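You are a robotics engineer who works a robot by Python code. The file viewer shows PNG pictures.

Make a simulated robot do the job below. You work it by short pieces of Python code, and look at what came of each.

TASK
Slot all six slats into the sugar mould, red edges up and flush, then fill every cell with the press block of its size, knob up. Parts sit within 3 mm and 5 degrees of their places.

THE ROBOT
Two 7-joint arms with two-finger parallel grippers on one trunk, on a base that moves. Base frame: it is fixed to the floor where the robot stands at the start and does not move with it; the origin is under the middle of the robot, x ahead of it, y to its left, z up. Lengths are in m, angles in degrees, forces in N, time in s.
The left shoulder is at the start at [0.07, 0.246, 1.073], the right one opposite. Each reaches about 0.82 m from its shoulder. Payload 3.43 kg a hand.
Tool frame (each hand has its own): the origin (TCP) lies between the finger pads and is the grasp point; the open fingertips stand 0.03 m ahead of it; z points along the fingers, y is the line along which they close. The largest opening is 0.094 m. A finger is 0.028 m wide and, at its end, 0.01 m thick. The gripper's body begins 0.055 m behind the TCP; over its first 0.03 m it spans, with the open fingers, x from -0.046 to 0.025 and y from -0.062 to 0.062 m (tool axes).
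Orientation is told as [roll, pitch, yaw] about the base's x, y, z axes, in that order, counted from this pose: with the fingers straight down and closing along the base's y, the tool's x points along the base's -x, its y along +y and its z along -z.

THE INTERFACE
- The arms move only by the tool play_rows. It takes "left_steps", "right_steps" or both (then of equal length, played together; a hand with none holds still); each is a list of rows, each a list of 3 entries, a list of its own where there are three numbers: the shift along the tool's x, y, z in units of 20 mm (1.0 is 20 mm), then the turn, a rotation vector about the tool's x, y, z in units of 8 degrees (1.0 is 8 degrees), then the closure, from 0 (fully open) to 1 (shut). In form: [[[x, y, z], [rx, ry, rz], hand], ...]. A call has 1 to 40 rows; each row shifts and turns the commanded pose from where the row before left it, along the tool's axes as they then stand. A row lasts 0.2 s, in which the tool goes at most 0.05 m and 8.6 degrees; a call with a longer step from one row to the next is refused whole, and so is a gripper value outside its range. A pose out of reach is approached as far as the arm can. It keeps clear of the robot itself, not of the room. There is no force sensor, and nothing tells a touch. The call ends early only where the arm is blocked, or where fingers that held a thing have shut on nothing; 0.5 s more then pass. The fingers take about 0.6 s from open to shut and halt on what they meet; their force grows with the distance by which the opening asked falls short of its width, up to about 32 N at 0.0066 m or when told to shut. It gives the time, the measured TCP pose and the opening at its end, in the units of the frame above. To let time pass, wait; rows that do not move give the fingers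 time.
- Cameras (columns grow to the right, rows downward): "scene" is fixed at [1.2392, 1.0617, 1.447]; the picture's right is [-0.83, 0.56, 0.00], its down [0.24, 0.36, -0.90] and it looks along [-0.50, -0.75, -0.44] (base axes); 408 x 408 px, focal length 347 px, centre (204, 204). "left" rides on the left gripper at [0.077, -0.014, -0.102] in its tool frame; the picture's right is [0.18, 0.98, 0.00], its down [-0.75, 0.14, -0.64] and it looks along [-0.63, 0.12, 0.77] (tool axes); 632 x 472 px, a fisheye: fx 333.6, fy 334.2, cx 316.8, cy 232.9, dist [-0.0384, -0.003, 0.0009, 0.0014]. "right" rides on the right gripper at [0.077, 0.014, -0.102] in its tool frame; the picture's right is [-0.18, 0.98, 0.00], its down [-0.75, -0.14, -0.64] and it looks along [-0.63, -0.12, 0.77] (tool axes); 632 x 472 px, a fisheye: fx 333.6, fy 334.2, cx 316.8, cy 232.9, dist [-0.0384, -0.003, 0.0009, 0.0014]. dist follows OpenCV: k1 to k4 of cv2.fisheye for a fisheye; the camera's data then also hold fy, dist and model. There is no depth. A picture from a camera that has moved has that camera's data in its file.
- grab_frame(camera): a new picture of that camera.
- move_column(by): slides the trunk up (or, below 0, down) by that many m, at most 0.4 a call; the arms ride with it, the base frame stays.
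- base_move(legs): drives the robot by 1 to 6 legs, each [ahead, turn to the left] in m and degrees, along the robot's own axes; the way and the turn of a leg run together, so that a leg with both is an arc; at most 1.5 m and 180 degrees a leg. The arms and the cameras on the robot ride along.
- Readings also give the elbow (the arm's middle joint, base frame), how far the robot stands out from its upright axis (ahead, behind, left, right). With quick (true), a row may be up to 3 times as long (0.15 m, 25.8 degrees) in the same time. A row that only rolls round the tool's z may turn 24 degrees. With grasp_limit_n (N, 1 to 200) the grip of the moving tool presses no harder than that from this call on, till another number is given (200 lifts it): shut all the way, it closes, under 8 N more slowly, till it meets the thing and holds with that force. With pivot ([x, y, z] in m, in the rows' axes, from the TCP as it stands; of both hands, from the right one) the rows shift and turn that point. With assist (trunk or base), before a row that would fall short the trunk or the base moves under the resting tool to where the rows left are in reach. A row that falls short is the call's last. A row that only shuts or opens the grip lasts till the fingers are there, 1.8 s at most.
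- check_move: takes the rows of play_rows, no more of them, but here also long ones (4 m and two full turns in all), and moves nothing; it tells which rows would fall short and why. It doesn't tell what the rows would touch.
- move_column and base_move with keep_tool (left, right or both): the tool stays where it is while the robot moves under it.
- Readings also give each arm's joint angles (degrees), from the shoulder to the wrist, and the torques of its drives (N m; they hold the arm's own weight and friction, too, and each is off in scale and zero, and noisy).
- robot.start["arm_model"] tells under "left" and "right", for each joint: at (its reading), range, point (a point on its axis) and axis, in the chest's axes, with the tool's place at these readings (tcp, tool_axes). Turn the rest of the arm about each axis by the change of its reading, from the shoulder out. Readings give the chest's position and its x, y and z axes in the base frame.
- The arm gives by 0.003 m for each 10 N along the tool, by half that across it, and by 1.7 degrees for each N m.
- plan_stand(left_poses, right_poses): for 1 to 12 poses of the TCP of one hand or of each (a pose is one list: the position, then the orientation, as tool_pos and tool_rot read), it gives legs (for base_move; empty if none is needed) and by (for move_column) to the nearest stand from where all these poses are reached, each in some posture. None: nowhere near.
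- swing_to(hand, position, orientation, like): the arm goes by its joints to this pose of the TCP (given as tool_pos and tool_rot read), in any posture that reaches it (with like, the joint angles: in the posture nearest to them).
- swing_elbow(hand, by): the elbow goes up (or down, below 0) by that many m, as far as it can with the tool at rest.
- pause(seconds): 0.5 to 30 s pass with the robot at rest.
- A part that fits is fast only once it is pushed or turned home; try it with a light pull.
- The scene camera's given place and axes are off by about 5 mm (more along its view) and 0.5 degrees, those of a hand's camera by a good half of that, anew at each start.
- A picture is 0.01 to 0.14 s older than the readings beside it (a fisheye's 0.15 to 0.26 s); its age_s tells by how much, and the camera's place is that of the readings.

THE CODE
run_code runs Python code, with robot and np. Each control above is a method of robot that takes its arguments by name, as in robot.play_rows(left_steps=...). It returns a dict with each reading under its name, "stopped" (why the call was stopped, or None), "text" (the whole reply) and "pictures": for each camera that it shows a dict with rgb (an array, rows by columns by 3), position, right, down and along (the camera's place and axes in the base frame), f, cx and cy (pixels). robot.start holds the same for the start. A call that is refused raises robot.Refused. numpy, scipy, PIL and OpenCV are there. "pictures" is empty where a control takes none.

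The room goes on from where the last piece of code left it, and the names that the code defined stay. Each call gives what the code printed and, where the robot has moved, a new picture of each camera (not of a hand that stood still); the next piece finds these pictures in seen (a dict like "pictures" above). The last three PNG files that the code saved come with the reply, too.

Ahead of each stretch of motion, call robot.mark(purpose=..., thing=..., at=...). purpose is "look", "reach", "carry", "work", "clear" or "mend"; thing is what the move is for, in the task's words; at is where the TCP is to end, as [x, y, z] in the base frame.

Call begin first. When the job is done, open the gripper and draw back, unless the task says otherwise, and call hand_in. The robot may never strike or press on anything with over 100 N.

Request:
begin()

```text
The code runs in /workdir/runs/start0.
t: 0.0
left_tool_pos: [0.5243, 0.2633, 1.1831]
left_tool_rot: [0.0, -0.1, 0.0]
left_opening: 0.0938
left_joint angles: [154.1, 25.5, 33.8, 70.5, 6.5, -120.8, 60.7]
left_joint torques: [21.04, -1.76, 4.57, -4.58, -0.14, 0.0, 0.12]
left_elbow: [0.2095, 0.3565, 1.3022]
right_tool_pos: [0.334, -0.1296, 1.2504]
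right_tool_rot: [0.0, -0.2, 0.1]
right_opening: 0.0943
right_joint angles: [169.6, 31.0, 58.1, 94.8, 23.1, -133.0, 101.6]
right_joint torques: [9.11, -0.81, 4.31, -4.5, -0.04, 0.0, 0.07]
right_elbow: [0.1307, -0.3738, 1.3288]
trunk travel left (down, up): [-0.653, 0.187]
robot x, y, heading: [-0.0012, 0.0017, -0.1]
stands out: [0.584, 0.272, 0.433, 0.452]
chest position: [-0.0008, -0.0007, 1.0732]
chest axes: [[1.0, 0.0, -0.0001], [0.0, 1.0, 0.0], [0.0001, 0.0, 1.0]]
at 0 s; pictures: scene, right, left
```

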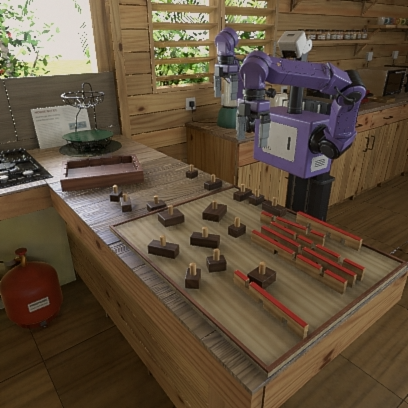

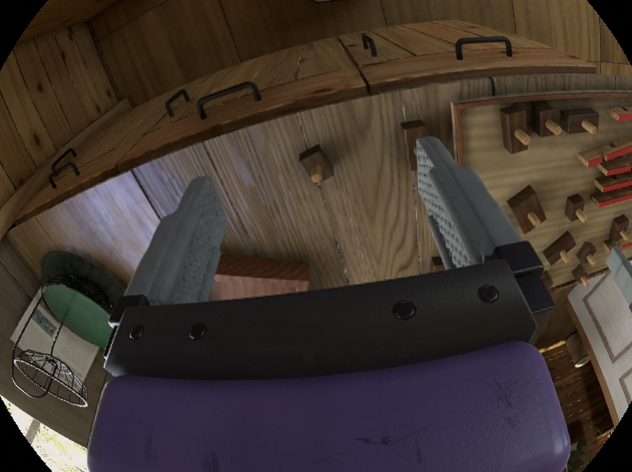

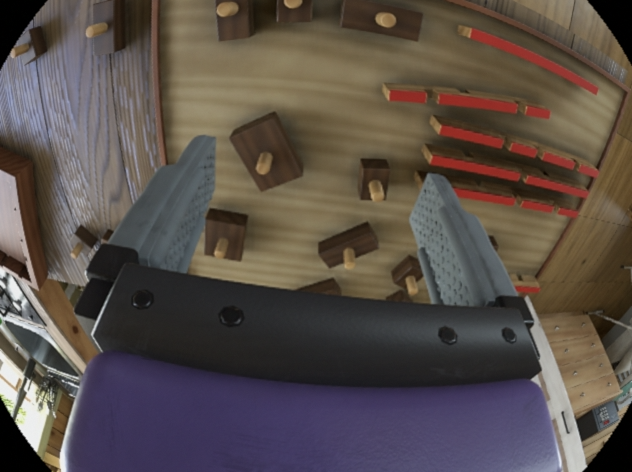

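```python
import cv2, json
from PIL import Image
S=robot.start
print(S.keys())
for k,v in S.items():
    if k not in('pictures',): print(k, v)
for c,p in S['pictures'].items():
    print(c,{k:v for k,v in p.items() if k!='rgb'})
def up(rgb,box=None,s=3,name='a.png'):
    im=Image.fromarray(rgb)
    if box: im=im.crop(box)
    im=im.resize((int(im.width*s),int(im.height*s)),Image.LANCZOS); im.save(name)
up(S['pictures']['scene']['rgb'],(40,130,408,380),4,'s.png')
up(S['pictures']['left']['rgb'],(0,0,632,320),2.5,'l.png')
up(S['pictures']['right']['rgb'],(150,60,632,330),3,'r.png')
```

```text
dict_keys(['stopped', 'text', 't', 'left_tool_pos', 'left_tool_rot', 'left_opening', 'left_joint angles', 'left_joint torques', 'left_elbow', 'right_tool_pos', 'right_tool_rot', 'right_opening', 'right_joint angles', 'right_joint torques', 'right_elbow', 'trunk travel left (down, up)', 'robot x, y, heading', 'stands out', 'chest position', 'chest axes', 'pictures', 'arm_model'])
stopped None
text t: 0.0
left_tool_pos: [0.5243, 0.2633, 1.1831]
left_tool_rot: [0.0, -0.1, 0.0]
left_opening: 0.0938
left_joint angles: [154.1, 25.5, 33.8, 70.5, 6.5, -120.8, 60.7]
left_joint torques: [21.04, -1.76, 4.57, -4.58, -0.14, 0.0, 0.12]
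left_elbow: [0.2095, 0.3565, 1.3022]
right_tool_pos: [0.334, -0.1296, 1.2504]
right_tool_rot: [0.0, -0.2, 0.1]
right_opening: 0.0943
right_joint angles: [169.6, 31.0, 58.1, 94.8, 23.1, -133.0, 101.6]
right_joint torques: [9.11, -0.81, 4.31, -4.5, -0.04, 0.0, 0.07]
right_elbow: [0.1307, -0.3738, 1.3288]
trunk travel left (down, up): [-0.653, 0.187]
robot x, y, heading: [-0.0012, 0.0017, -0.1]
stands out: [0.584, 0.272, 0.433, 0.452]
chest position: [-0.0008, -0.0007, 1.0732]
chest axes: [[1.0, 0.0, -0.0001], [0.0, 1.0, 0.0], [0.0001, 0.0, 1.0]]
t 0.0
left_tool_pos [0.5243, 0.2633, 1.1831]
left_tool_rot [0.0, -0.1, 0.0]
left_opening 0.0938
left_joint angles [154.1, 25.5, 33.8, 70.5, 6.5, -120.8, 60.7]
left_joint torques [21.04, -1.76, 4.57, -4.58, -0.14, 0.0, 0.12]
left_elbow [0.2095, 0.3565, 1.3022]
right_tool_pos [0.334, -0.1296, 1.2504]
right_tool_rot [0.0, -0.2, 0.1]
right_opening 0.0943
right_joint angles [169.6, 31.0, 58.1, 94.8, 23.1, -133.0, 101.6]
right_joint torques [9.11, -0.81, 4.31, -4.5, -0.04, 0.0, 0.07]
right_elbow [0.1307, -0.3738, 1.3288]
trunk travel left (down, up) [-0.653, 0.187]
robot x, y, heading [-0.0012, 0.0017, -0.1]
stands out [0.584, 0.272, 0.433, 0.452]
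chest position [-0.0008, -0.0007, 1.0732]
chest axes [[1.0, 0.0, -0.0001], [0.0, 1.0, 0.0], [0.0001, 0.0, 1.0]]
arm_model {'left': {'at': [154.11, 25.55, 33.84, 70.45, 6.55, -120.76, 60.73], 'range': [[-66.0, 170.0], [-23.0, 147.0], [-147.0, 147.0], [2.0, 144.0], [-164.0, 164.0], [-164.0, 164.0], [-172.0, 172.0]], 'point': [[0.0699, 0.177, 0.0001], [0.0699, 0.2462, 0.0001], [0.1041, 0.2837, 0.0706], [0.2092, 0.3562, 0.2308], [0.3118, 0.338, 0.2692], [0.5244, 0.2632, 0.2996], [0.5244, 0.2632, 0.2446]], 'axis': [[0.0, -1.0, 0.0], [-0.8997, 0.0, 0.4366], [-0.3939, -0.4312, -0.8117], [0.3446, 0.7495, -0.5653], [-0.9348, 0.3291, -0.1335], [-0.7555, -0.4234, 0.4999], [-0.0002, -0.0002, 1.0]], 'slides': [False, False, False, False, False, False, False], 'tcp': [0.5244, 0.2632, 0.1096], 'tool_axes': [[-1.0, 0.0001, -0.0002], [0.0001, 1.0, 0.0002], [0.0002, 0.0002, -1.0]]}, 'right': {'at': [169.6, 30.98, 58.13, 94.81, 23.08, -132.98, 101.64], 'range': [[-66.0, 170.0], [-23.0, 147.0], [-147.0, 147.0], [2.0, 144.0], [-164.0, 164.0], [-164.0, 164.0], [-172.0, 172.0]], 'point': [[0.0699, -0.1771, 0.0001], [0.0699, -0.2463, 0.0001], [0.0833, -0.291, 0.0733], [0.1324, -0.3738, 0.2542], [0.2009, -0.3049, 0.3081], [0.3335, -0.1301, 0.3679], [0.3336, -0.13, 0.3129]], 'axis': [[0.0, -1.0, 0.0], [0.9836, 0.0, -0.1804], [0.1547, -0.5148, 0.8433], [-0.7863, 0.4526, 0.4205], [0.5831, 0.7687, 0.2629], [0.8487, 0.1773, -0.4983], [0.0021, 0.0008, -1.0]], 'slides': [False, False, False, False, False, False, False], 'tcp': [0.3339, -0.1299, 0.1779], 'tool_axes': [[-1.0, -0.0026, -0.0021], [-0.0026, 1.0, 0.0008], [0.0021, 0.0008, -1.0]]}}
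scene {'position': array([1.2392, 1.0617, 1.447 ]), 'right': array([-0.8296,  0.5584,  0.    ]), 'down': array([ 0.2437,  0.3621, -0.8997]), 'along': array([-0.5024, -0.7464, -0.4365]), 'f': 347.2, 'cx': 204.0, 'cy': 204.0, 'age_s': 0.125}
right {'position': array([ 0.2557, -0.1147,  1.3526]), 'right': array([0.1817, 0.9834, 0.0022]), 'down': array([ 0.7525, -0.1404,  0.6435]), 'along': array([ 0.633 , -0.1153, -0.7654]), 'f': 333.6, 'cx': 316.8, 'cy': 232.9, 'fy': 334.2, 'dist': array([-0.0384, -0.003 ,  0.0009,  0.0014]), 'model': 'fisheye', 'age_s': 0.22}
left {'position': array([0.4459, 0.2484, 1.284 ]), 'right': array([-0.1846,  0.9828, -0.    ]), 'down': array([0.7542, 0.1416, 0.6411]), 'along': array([ 0.6301,  0.1183, -0.7674]), 'f': 333.6, 'cx': 316.8, 'cy': 232.9, 'fy': 334.2, 'dist': array([-0.0384, -0.003 ,  0.0009,  0.0014]), 'model': 'fisheye', 'age_s': 0.228}
at 0 s; pictures: s.png, l.png, r.png
```

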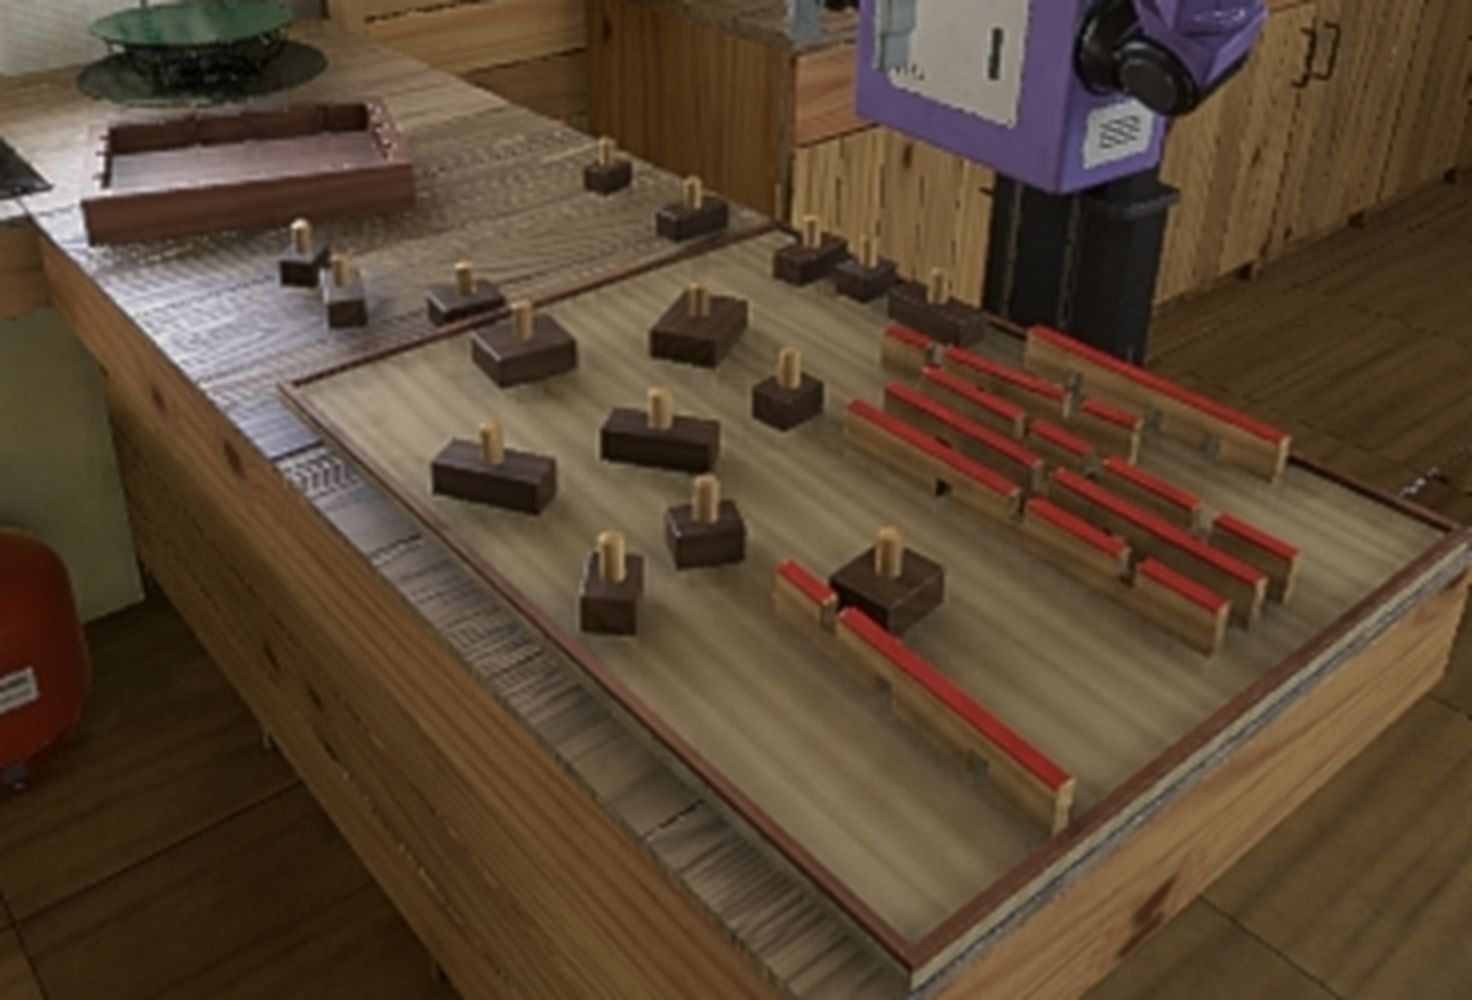

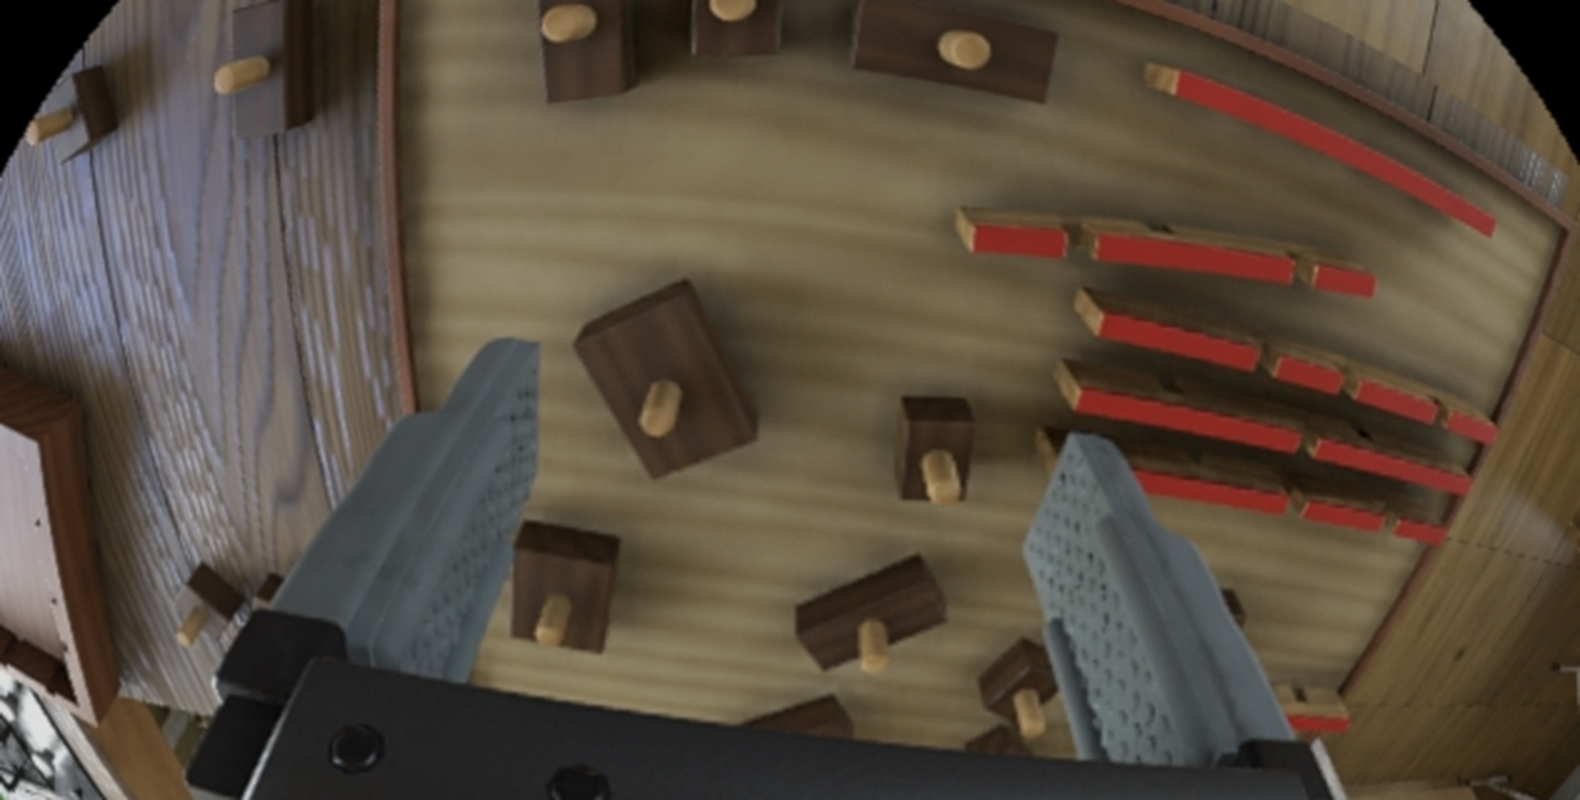

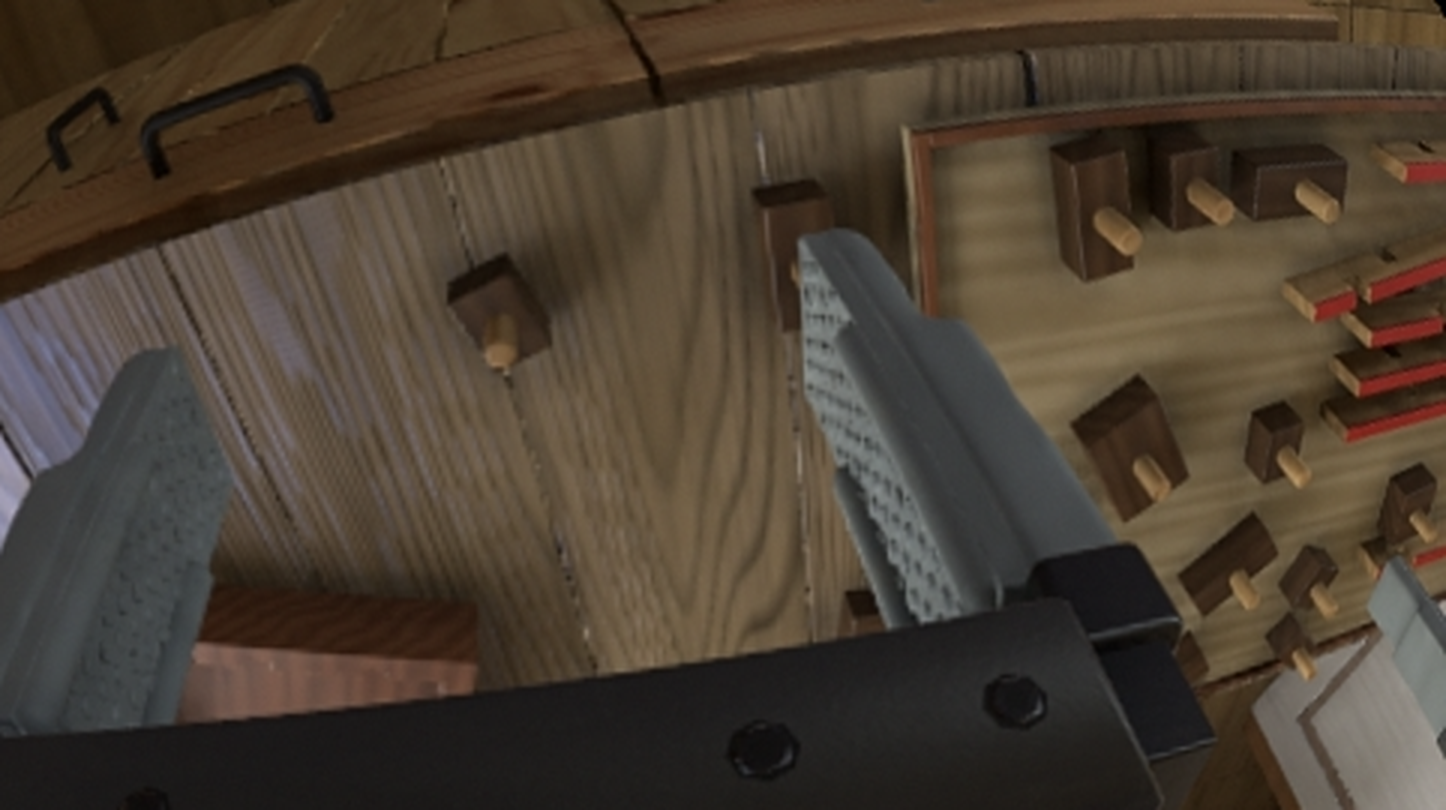

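```python
from scipy.spatial.transform import Rotation as Rot
from scipy.optimize import least_squares
np.set_printoptions(precision=4,suppress=True,linewidth=160)
def camR(p):
    R=np.array([p['right'],p['down'],p['along']],float).T
    u,_,vt=np.linalg.svd(R); return u@vt
def proj(p,P):
    P=np.asarray(P,float); sh=P.shape[:-1]
    c=(P.reshape(-1,3)-np.array(p['position']))@camR(p)
    if p.get('model')=='fisheye':
        r=np.hypot(c[:,0],c[:,1])+1e-12; th=np.arctan2(r,c[:,2]); k=p['dist']
        td=th*(1+k[0]*th**2+k[1]*th**4+k[2]*th**6+k[3]*th**8)
        uv=np.stack([p['f']*td*c[:,0]/r+p['cx'],p['fy']*td*c[:,1]/r+p['cy']],1)
    else:
        uv=np.stack([p['f']*c[:,0]/c[:,2]+p['cx'],p['f']*c[:,1]/c[:,2]+p['cy']],1)
    return uv.reshape(sh+(2,))
def ray(p,uv):
    uv=np.asarray(uv,float); sh=uv.shape[:-1]; uv=uv.reshape(-1,2)
    x=(uv[:,0]-p['cx'])/p['f']; y=(uv[:,1]-p['cy'])/p.get('fy',p['f'])
    if p.get('model')=='fisheye':
        td=np.hypot(x,y)+1e-12; th=td.copy(); k=p['dist']
        for _ in range(20): th=td/(1+k[0]*th**2+k[1]*th**4+k[2]*th**6+k[3]*th**8)
        d=np.stack([np.sin(th)*x/td,np.sin(th)*y/td,np.cos(th)],1)
    else:
        d=np.stack([x,y,np.ones_like(x)],1); d/=np.linalg.norm(d,axis=1,keepdims=True)
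    return (d@camR(p).T).reshape(sh+(3,))
def onz(p,uv,z):
    d=ray(p,uv); o=np.array(p['position']); t=(z-o[2])/d[...,2]
    return o+d*t[...,None]
def tri(obs):
    A=np.zeros((3,3));b=np.zeros(3)
    for p,uv in obs:
        d=ray(p,uv);M=np.eye(3)-np.outer(d,d);A+=M;b+=M@np.array(p['position'])
    X=np.linalg.solve(A,b)
    return X,[np.round(proj(p,X)-np.array(uv),1).tolist() for p,uv in obs]
def ortho(p,z,xr,yr,res=0.0005,grid=0.05,name=None):
    # up = +x, left = +y
    xs=np.arange(xr[1],xr[0],-res); ys=np.arange(yr[1],yr[0],-res)
    X,Y=np.meshgrid(xs,ys,indexing='ij')
    uv=proj(p,np.stack([X,Y,np.full_like(X,z)],-1)).astype(np.float32)
    im=cv2.remap(p['rgb'],uv[...,0],uv[...,1],cv2.INTER_CUBIC)
    if grid:
        for x in np.arange(np.ceil(xr[0]/grid)*grid,xr[1],grid):
            r=int(round((xr[1]-x)/res)); cv2.line(im,(0,r),(12,r),(255,255,0),1); cv2.putText(im,'%.2f'%x,(14,r+4),0,0.4,(255,255,0),1)
            for y in np.arange(np.ceil(yr[0]/grid)*grid,yr[1],grid):
                c=int(round((yr[1]-y)/res)); cv2.drawMarker(im,(c,r),(0,255,255),0,5,1)
        for y in np.arange(np.ceil(yr[0]/grid)*grid,yr[1],grid):
            c=int(round((yr[1]-y)/res)); cv2.putText(im,'%.2f'%y,(c-14,12),0,0.4,(255,255,0),1)
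    if name: Image.fromarray(im).save(name)
    return im
P0=S['pictures']; sc0,l0,r0=P0['scene'],P0['left'],P0['right']
fs=lambda x,y:((x+.5)/4+40-.5,(y+.5)/4+130-.5)
fl=lambda x,y:((x+.5)/2.5-.5,(y+.5)/2.5-.5)
fr=lambda x,y:((x+.5)/3+150-.5,(y+.5)/3+60-.5)
print(tri([(sc0,fs(698,286)),(l0,fl(655,421)),(r0,fr(1160,491))]))
print(tri([(sc0,fs(789,352)),(l0,fl(944,490)),(r0,fr(1302,479))]))
print(tri([(sc0,fs(659,392)),(l0,fl(873,661)),(r0,fr(1250,602))]))
print(tri([(sc0,fs(938,271)),(l0,fl(971,51)),(r0,fr(1331,212))]))
print(tri([(sc0,fs(811,218)),(l0,fl(561,24)),(r0,fr(1130,242))]))
print(tri([(sc0,fs(606,141)),(l0,fl(35,131)),(r0,fr(499,355))]))
print('slat',tri([(sc0,fs(887,329)),(l0,fl(973,240)),(r0,fr(1315,313))]))
print('tray corner',tri([(sc0,fs(778,226)),(r0,fr(915,133))]))
```

```text
(array([0.6336, 0.2215, 0.9562]), [[-0.1, -0.2], [0.8, 0.4], [-0.4, -0.3]])
(array([0.6458, 0.3575, 0.957 ]), [[0.3, 0.2], [-1.2, 0.6], [0.3, -0.1]])
(array([0.761 , 0.3524, 0.9573]), [[-0.2, 0.1], [-0.5, -0.3], [0.4, 0.0]])
(array([0.4484, 0.3147, 0.9574]), [[0.9, -0.1], [-2.6, 2.0], [-0.0, -0.4]])
(array([0.4625, 0.1621, 0.9568]), [[0.3, -0.3], [-0.1, 2.0], [-0.5, -0.9]])
(array([ 0.4885, -0.1578,  0.9455]), [[-0.5, -0.8], [1.3, 0.7], [0.1, -2.6]])
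slat (array([0.5292, 0.3416, 0.9367]), [[0.7, 0.0], [-1.3, 0.7], [-0.2, 0.2]])
tray corner (array([0.4214, 0.0619, 0.9029]), [[-0.2, -0.0], [0.3, -0.5]])
at 0 s; pictures: none, as the robot has not moved
```

```python
ortho(sc0,0.925,(0.35,1.05),(-0.6,0.8),0.001,0.1,'s.png');
ortho(l0,0.936,(0.35,1.0),(-0.35,0.8),0.0008,0.05,'l.png');
up(sc0['rgb'],(55,145,150,197),14,'m.png')
```

```text
at 0 s; pictures: s.png, l.png, m.png
```

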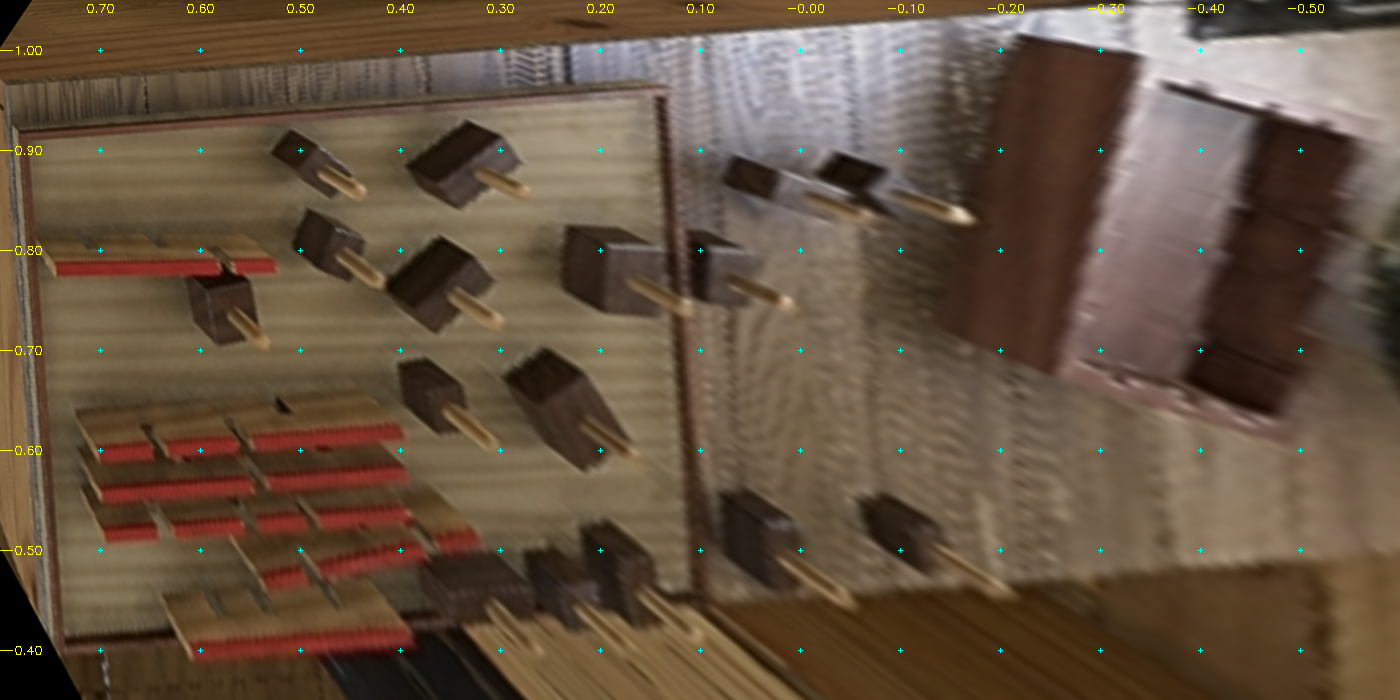

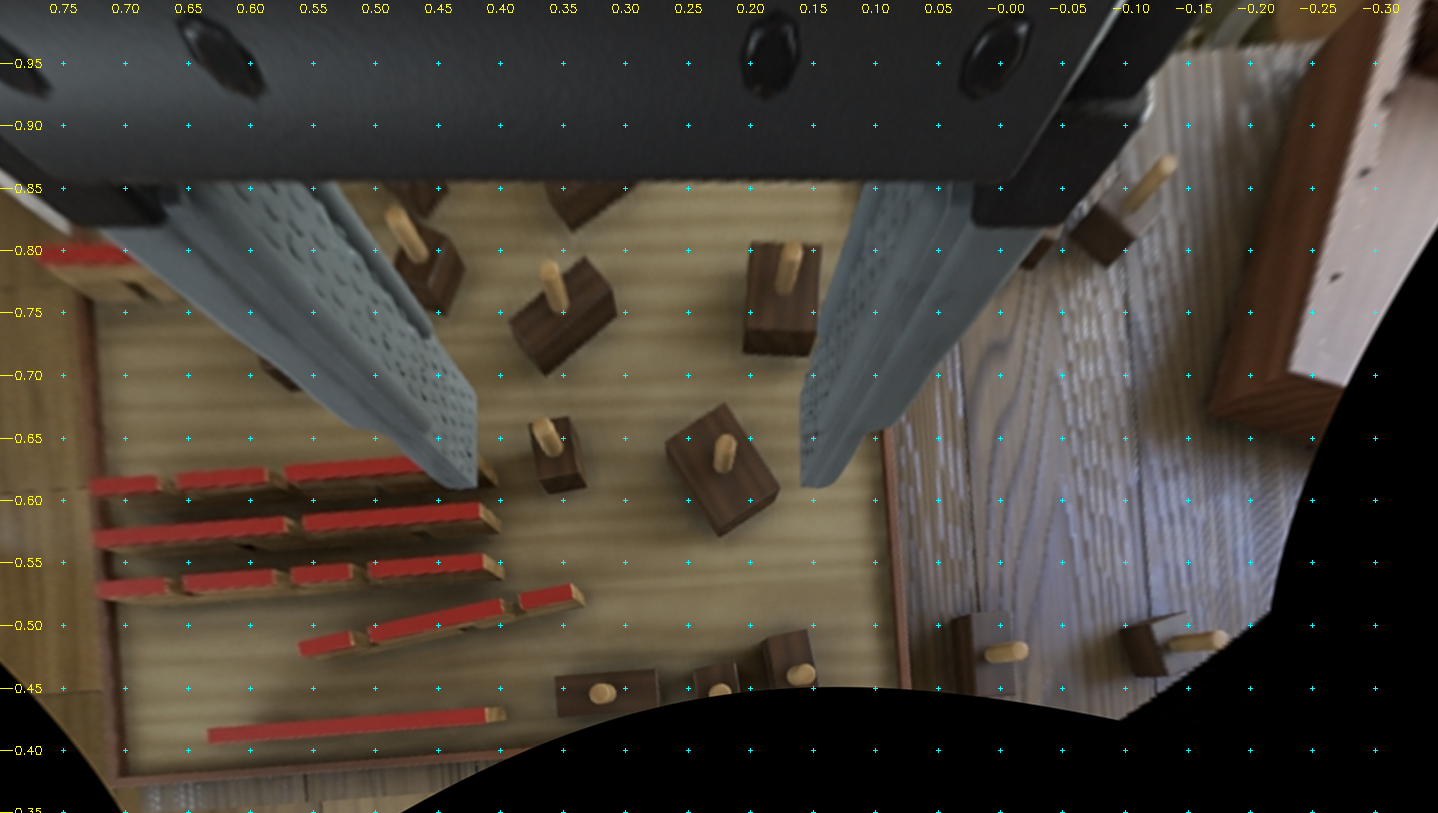

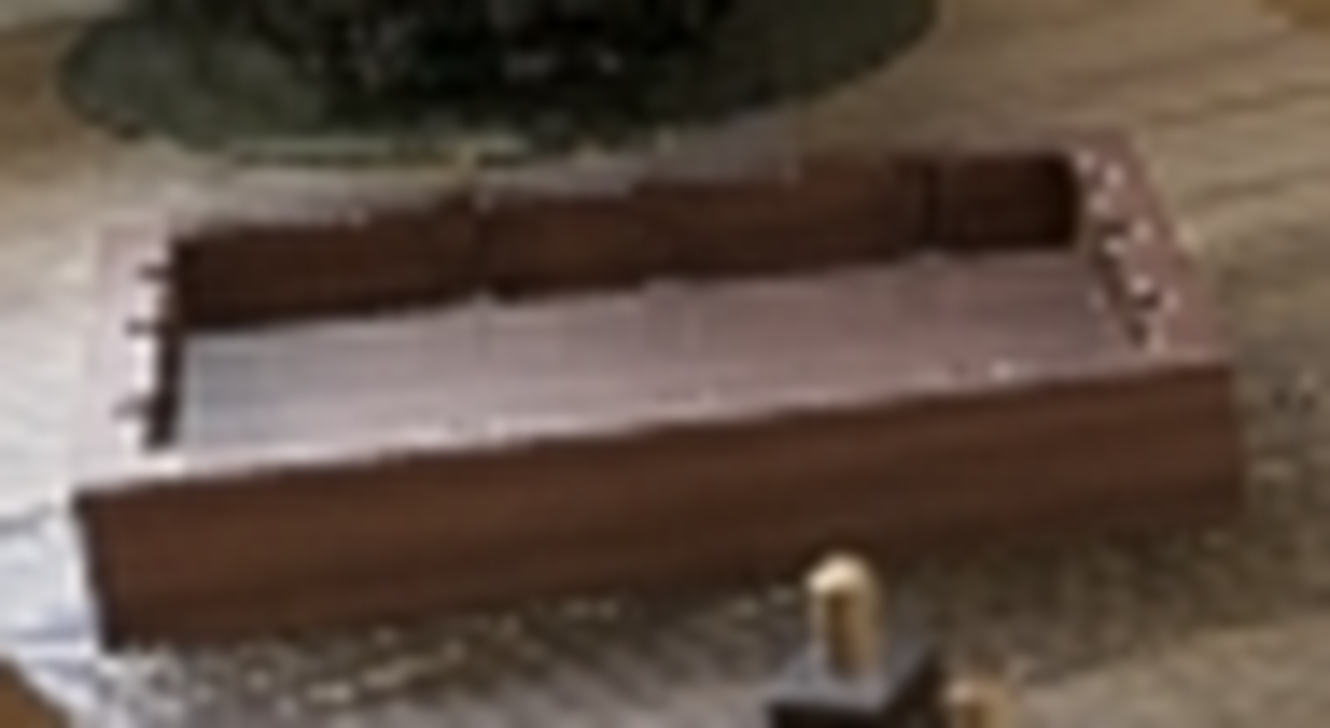

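```python
import time
for uv in [(0,303),(160,247),(440,158),(665,103),(900,68),(1030,53),(1240,42),(1440,48)]:
    print('edge',onz(r0,fr(*uv),0.887))
for uv in [(238,142),(188,124),(400,104)]:
    print('back counter',onz(sc0,uv,0.887))
for uv in [(405,178),(335,205)]:
    print('floor',onz(sc0,uv,0.0))
for z in (0,0.1,0.2,0.3): print('base bit',onz(r0,(325,1),z))
ortho(sc0,0.887,(-1.2,1.3),(-1.6,1.0),0.0025,0.2,'s.png');
up(r0['rgb'],(100,0,560,130),3,'r.png')
up(sc0['rgb'],(190,10,408,260),5,'m.png')
for poses in ([[0.95,-0.33,0.95,0,0,-13]],[[0.875,-0.40,0.95,0,0,77]],[[0.83,-0.39,0.95,0,0,-13],[0.54,0.57,0.95,0,0,-86]],[[1.0,-0.33,0.95,0,0,-13]]):
    try:
        r=robot.plan_stand(left_poses=poses); print(r['text'])
    except Exception as e: print(e)
```

```text
edge [ 0.4304 -0.436   0.887 ]
edge [ 0.4242 -0.3271  0.887 ]
edge [ 0.4103 -0.1725  0.887 ]
edge [ 0.4    -0.0609  0.887 ]
edge [0.3922 0.0602 0.887 ]
edge [0.3856 0.1358 0.887 ]
edge [0.3733 0.2857 0.887 ]
edge [0.357  0.4936 0.887 ]
back counter [-0.0341 -0.474   0.887 ]
back counter [-0.0322 -1.0289  0.887 ]
back counter [-2.0477 -0.6291  0.887 ]
floor [-2.6846 -0.7034  0.    ]
floor [-1.4457 -0.7003  0.    ]
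base bit [ 0.2499 -0.079   0.    ]
base bit [ 0.2503 -0.0816  0.1   ]
base bit [ 0.2507 -0.0843  0.2   ]
base bit [ 0.2512 -0.0869  0.3   ]
legs: [[1.2, 0.0], [0.0, 90.0]]
by: 0.0
legs: [[0.0, -76.0], [0.3092, 0.0], [0.0, 16.0]]
by: 0.0
legs: [[0.0, 3.6], [1.2023, 0.0], [0.0, 86.4]]
by: 0.1
legs: [[1.2, 0.0], [0.0, 90.0]]
by: 0.0
at 0 s; pictures: scene, s.png, r.png, m.png
```

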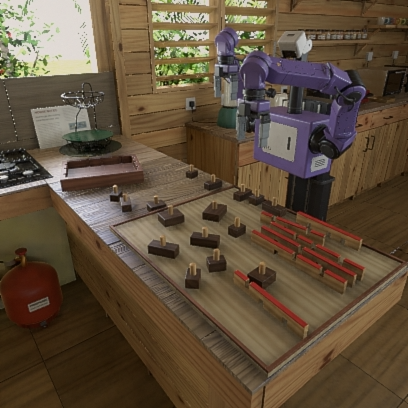

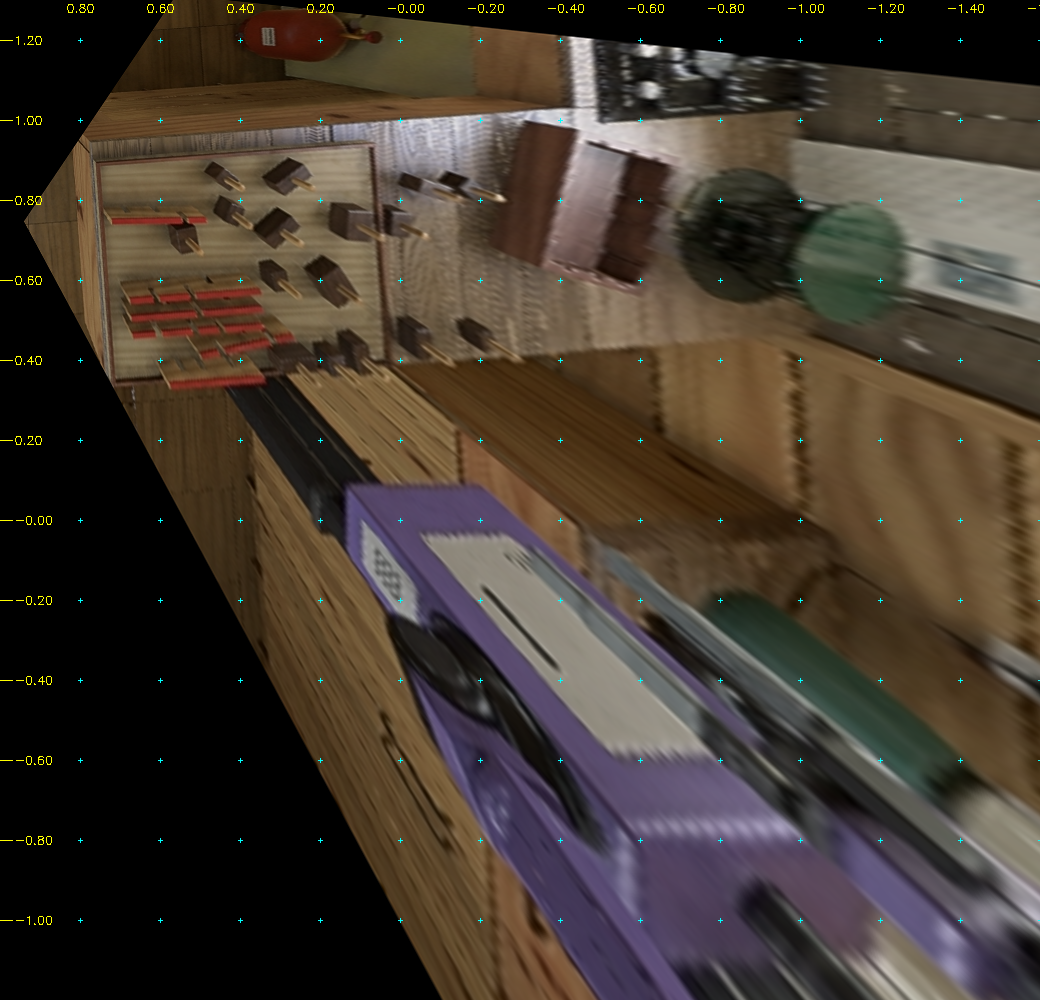

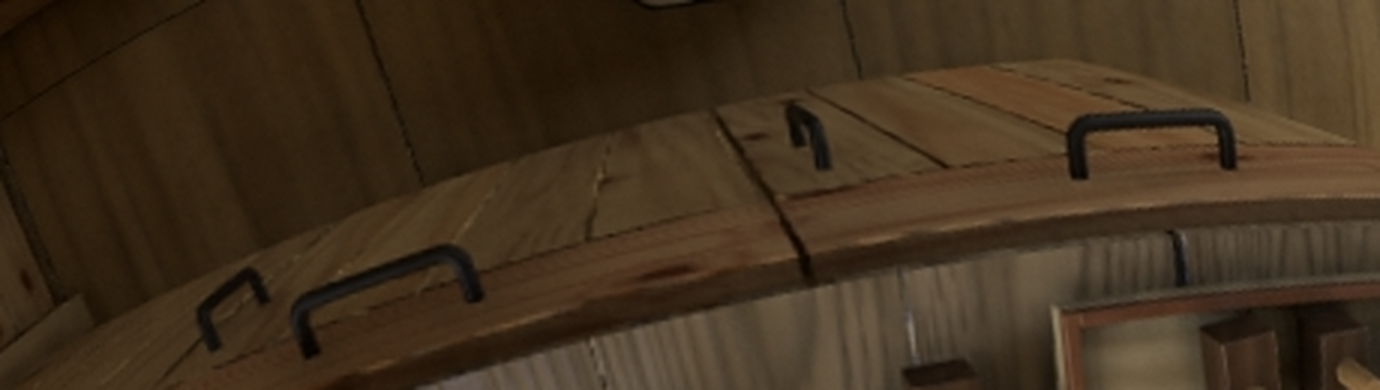

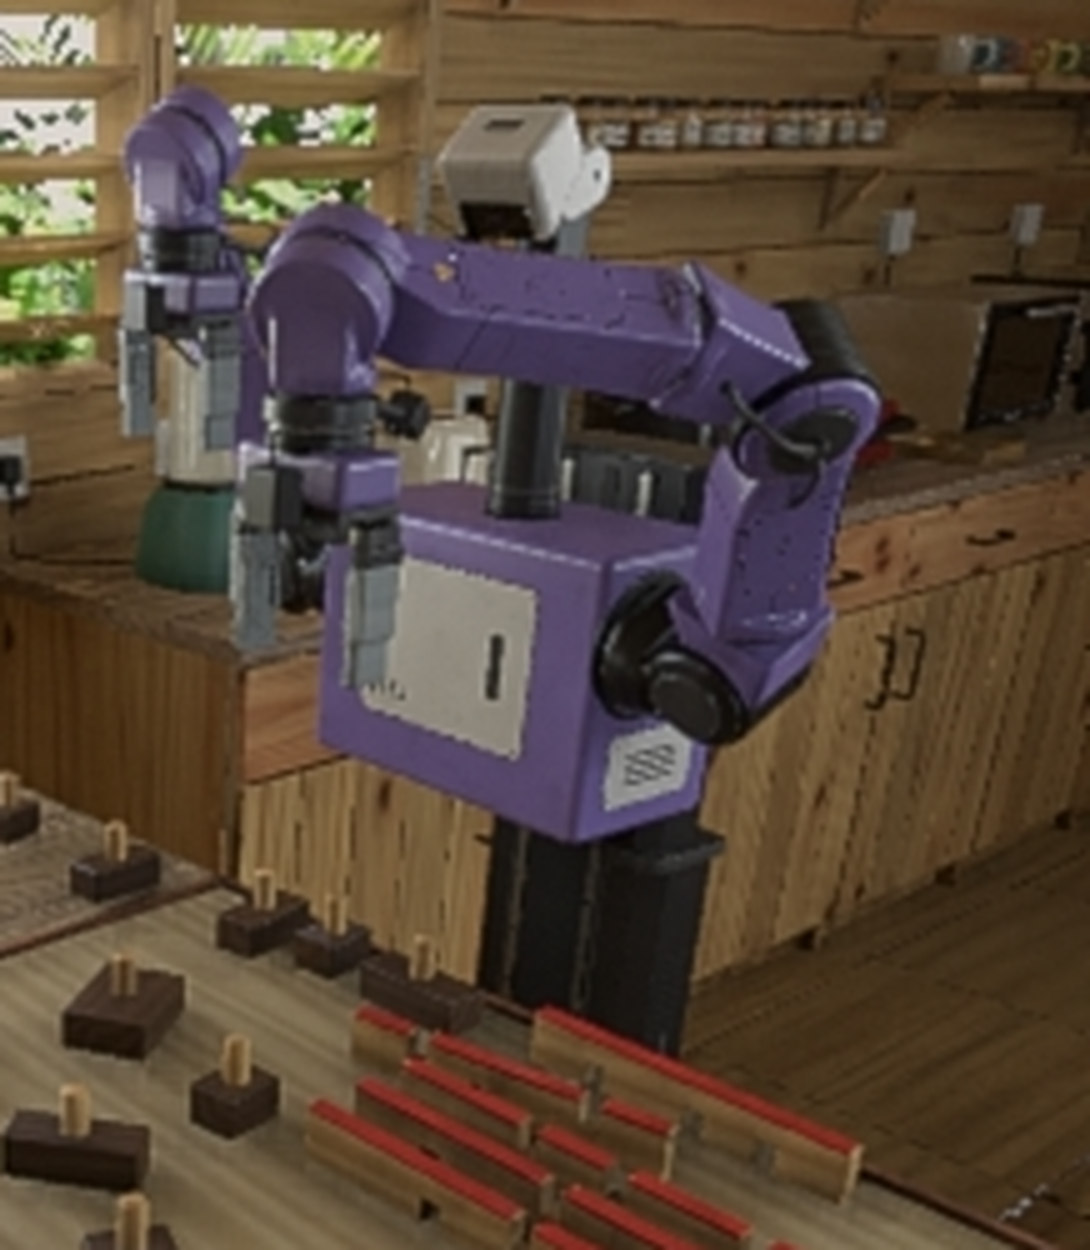

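```python
def legs_end(legs,p=(0,0,0)):
    x,y,h=p
    for a,t in legs:
        h0=np.radians(h);tt=np.radians(t)
        if abs(tt)<1e-9: x+=a*np.cos(h0);y+=a*np.sin(h0)
        else: r=a/tt; x+=r*(np.sin(h0+tt)-np.sin(h0)); y-=r*(np.cos(h0+tt)-np.cos(h0))
        h+=t
    return np.array([x,y,h])
for hand in ('left','right'):
  for poses in ([[0.91,-0.5,0.95,0,0,-13]],[[0.92,-0.33,0.95,0,0,-13]],[[0.83,-0.39,0.95,0,0,-13]],[[0.88,0.47,0.95,0,0,0]],[[0.86,0.31,0.95,0,0,0]],[[0.79,0.65,0.95,0,0,90]],[[0.83,-0.39,0.95,0,0,-13],[0.42,0.52,0.95,0,0,94]]):
    try:
        r=robot.plan_stand(**{hand+'_poses':poses}); print(hand,poses,legs_end(r['legs']) if r['legs'] is not None else None,r['by'])
    except Exception as e: print(hand,poses,e)
for uv in [(106,317),(148,376),(33,325),(75,283),(0,300),(408,320),(340,370)]:
    print('floor',uv,onz(sc0,uv,0.0))
ortho(sc0,0.0,(-1.2,1.6),(-1.2,1.2),0.0025,0.2,'s.png');
up(sc0['rgb'],(0,150,408,408),3.5,'m.png')
ortho(l0,0.0,(-0.2,3.0),(-1.2,3.0),0.004,0.4,'l.png');
```

```text
left [[0.91, -0.5, 0.95, 0, 0, -13]] [ 1.1999 -0.0755 90.    ] 0.0
left [[0.92, -0.33, 0.95, 0, 0, -13]] [ 1.2  0.  90. ] 0.0
left [[0.83, -0.39, 0.95, 0, 0, -13]] [  0.0748  -0.3    -60.    ] 0.0
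left [[0.88, 0.47, 0.95, 0, 0, 0]] [1.2 0.  0. ] 0.0
left [[0.86, 0.31, 0.95, 0, 0, 0]] [  0.0749   0.2251 -60.    ] 0.0
left [[0.79, 0.65, 0.95, 0, 0, 90]] [0.3754 0.7497 0.    ] 0.1
left [[0.83, -0.39, 0.95, 0, 0, -13], [0.42, 0.52, 0.95, 0, 0, 94]] None None
right [[0.91, -0.5, 0.95, 0, 0, -13]] [1.2 0.  0. ] 0.0
right [[0.92, -0.33, 0.95, 0, 0, -13]] [1.2 0.  0. ] 0.0
right [[0.83, -0.39, 0.95, 0, 0, -13]] [ 0.0748 -0.3    60.    ] 0.0
right [[0.88, 0.47, 0.95, 0, 0, 0]] [0.3754 0.7497 0.    ] 0.1
right [[0.86, 0.31, 0.95, 0, 0, 0]] [0.3754 0.7497 0.    ] 0.1
right [[0.79, 0.65, 0.95, 0, 0, 90]] [0.3  0.75 0.  ] 0.1
right [[0.83, -0.39, 0.95, 0, 0, -13], [0.42, 0.52, 0.95, 0, 0, 94]] None None
floor (106, 317) [ 0.8644 -0.4981  0.    ]
floor (148, 376) [ 0.8327 -0.016   0.    ]
floor (33, 325) [ 1.2221 -0.6653  0.    ]
floor (75, 283) [ 0.9262 -0.9049  0.    ]
floor (0, 300) [ 1.3499 -0.9957  0.    ]
floor (408, 320) [-0.5441  0.478   0.    ]
floor (340, 370) [0.0524 0.4697 0.    ]
at 0 s; pictures: scene, s.png, m.png, l.png
```

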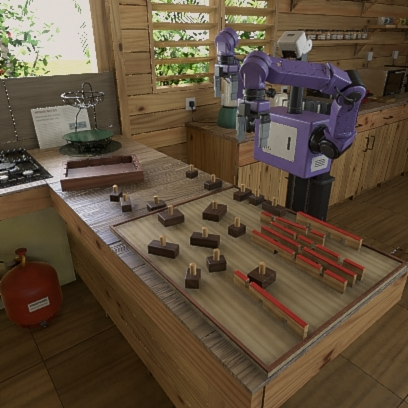

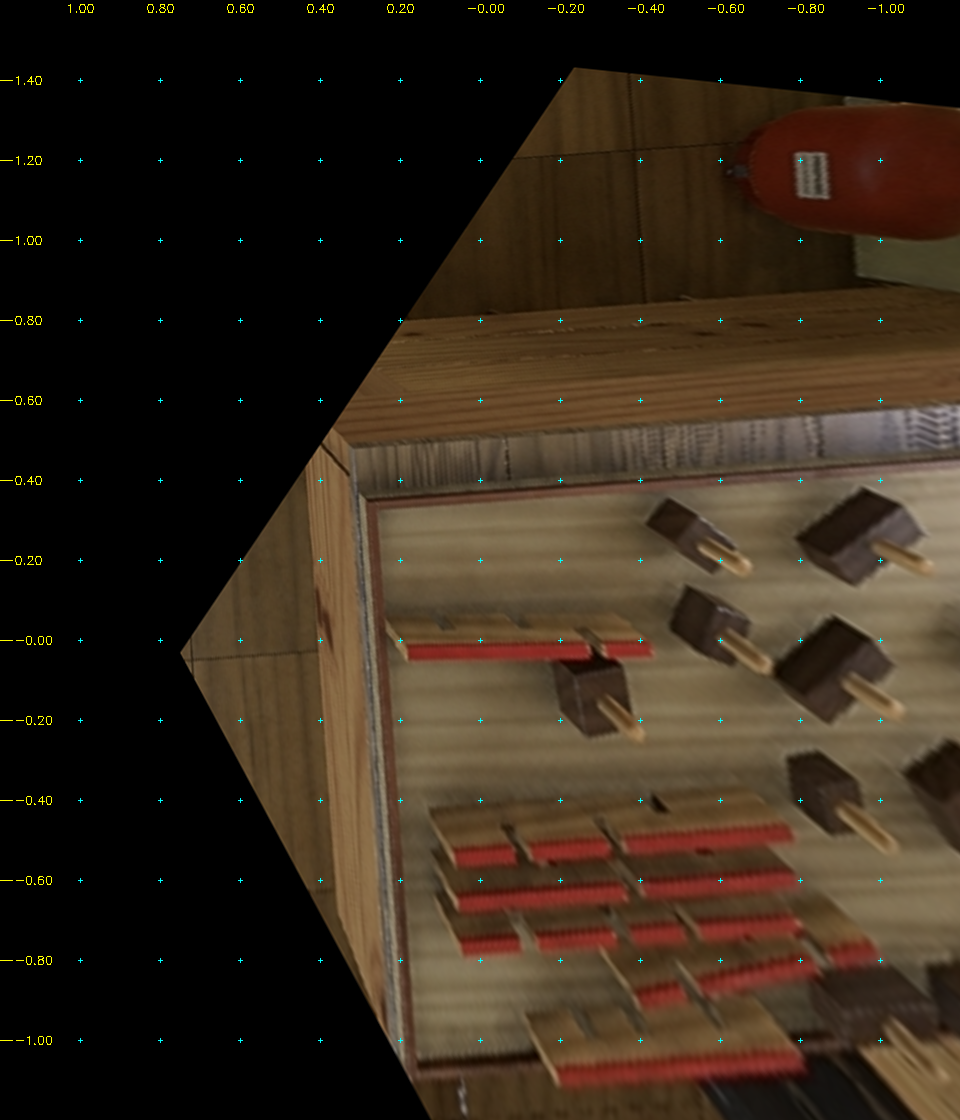

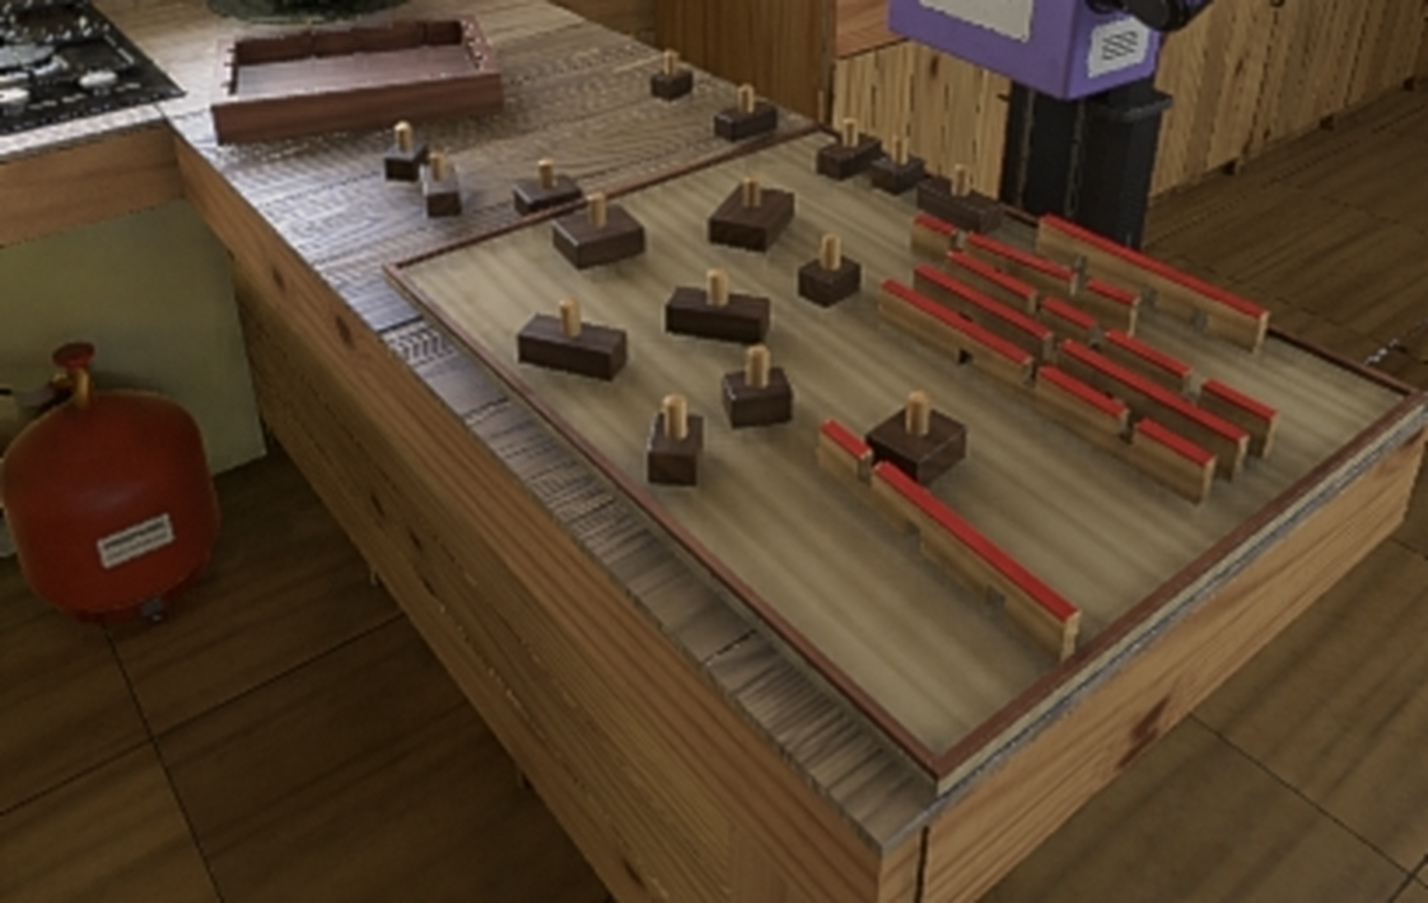

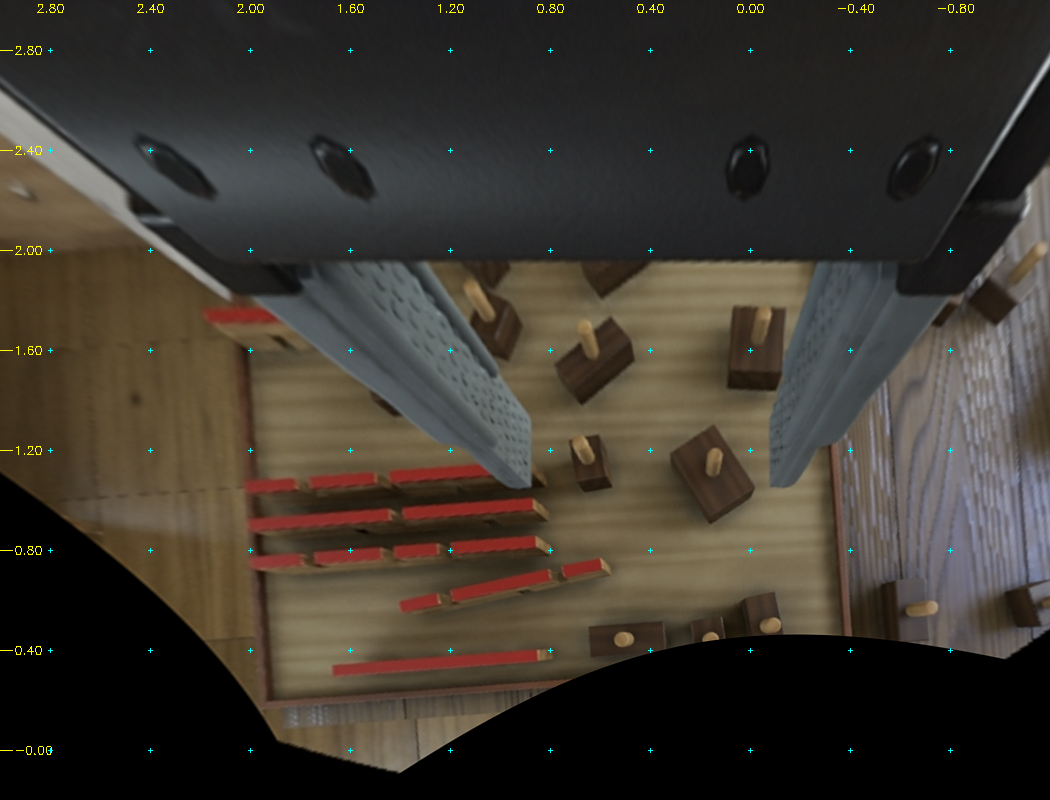

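```python
def view(p,az,el,fov=60,n=800,name=None):
    a,e=np.radians([az,el]); f=n/2/np.tan(np.radians(fov/2))
    al=np.array([np.cos(a)*np.cos(e),np.sin(a)*np.cos(e),np.sin(e)]); ri=np.array([np.sin(a),-np.cos(a),0]); dn=np.cross(al,ri)
    u,v=np.meshgrid(np.arange(n)-n/2,np.arange(n)-n/2)
    D=al+u[...,None]/f*ri+v[...,None]/f*dn
    uv=proj(p,np.array(p['position'])+D).astype(np.float32)
    im=cv2.remap(p['rgb'],uv[...,0],uv[...,1],cv2.INTER_CUBIC)
    if name: Image.fromarray(im).save(name)
    return dict(rgb=im,position=p['position'],right=ri,down=dn,along=al,f=f,cx=n/2,cy=n/2)
vl=view(l0,60,-20,70,800,'l.png'); vr=view(r0,40,-20,70,800,'r.png'); vm=view(l0,-35,-15,70,800,'m.png')
f5=lambda x,y:((x+.5)/5+190-.5,(y+.5)/5+10-.5)
def onplane(p,uv,n,d):
    r=ray(p,uv);o=np.array(p['position']);n=np.array(n,float);return o+r*((d-o@n)/(r@n))[...,None]
for uv in [(577,840),(607,555),(697,805),(722,845)]: print(onplane(sc0,f5(*uv),(0,1,0),0.177))
print(onplane(sc0,f5(320,742),(0,1,0),-0.177))
```

```text
[0.1364 0.177  0.9145]
[0.1467 0.177  1.1522]
[-0.018   0.177   0.9134]
[-0.0645  0.177   0.8654]
[ 0.1069 -0.177   0.897 ]
at 0 s; pictures: l.png, r.png, m.png
```

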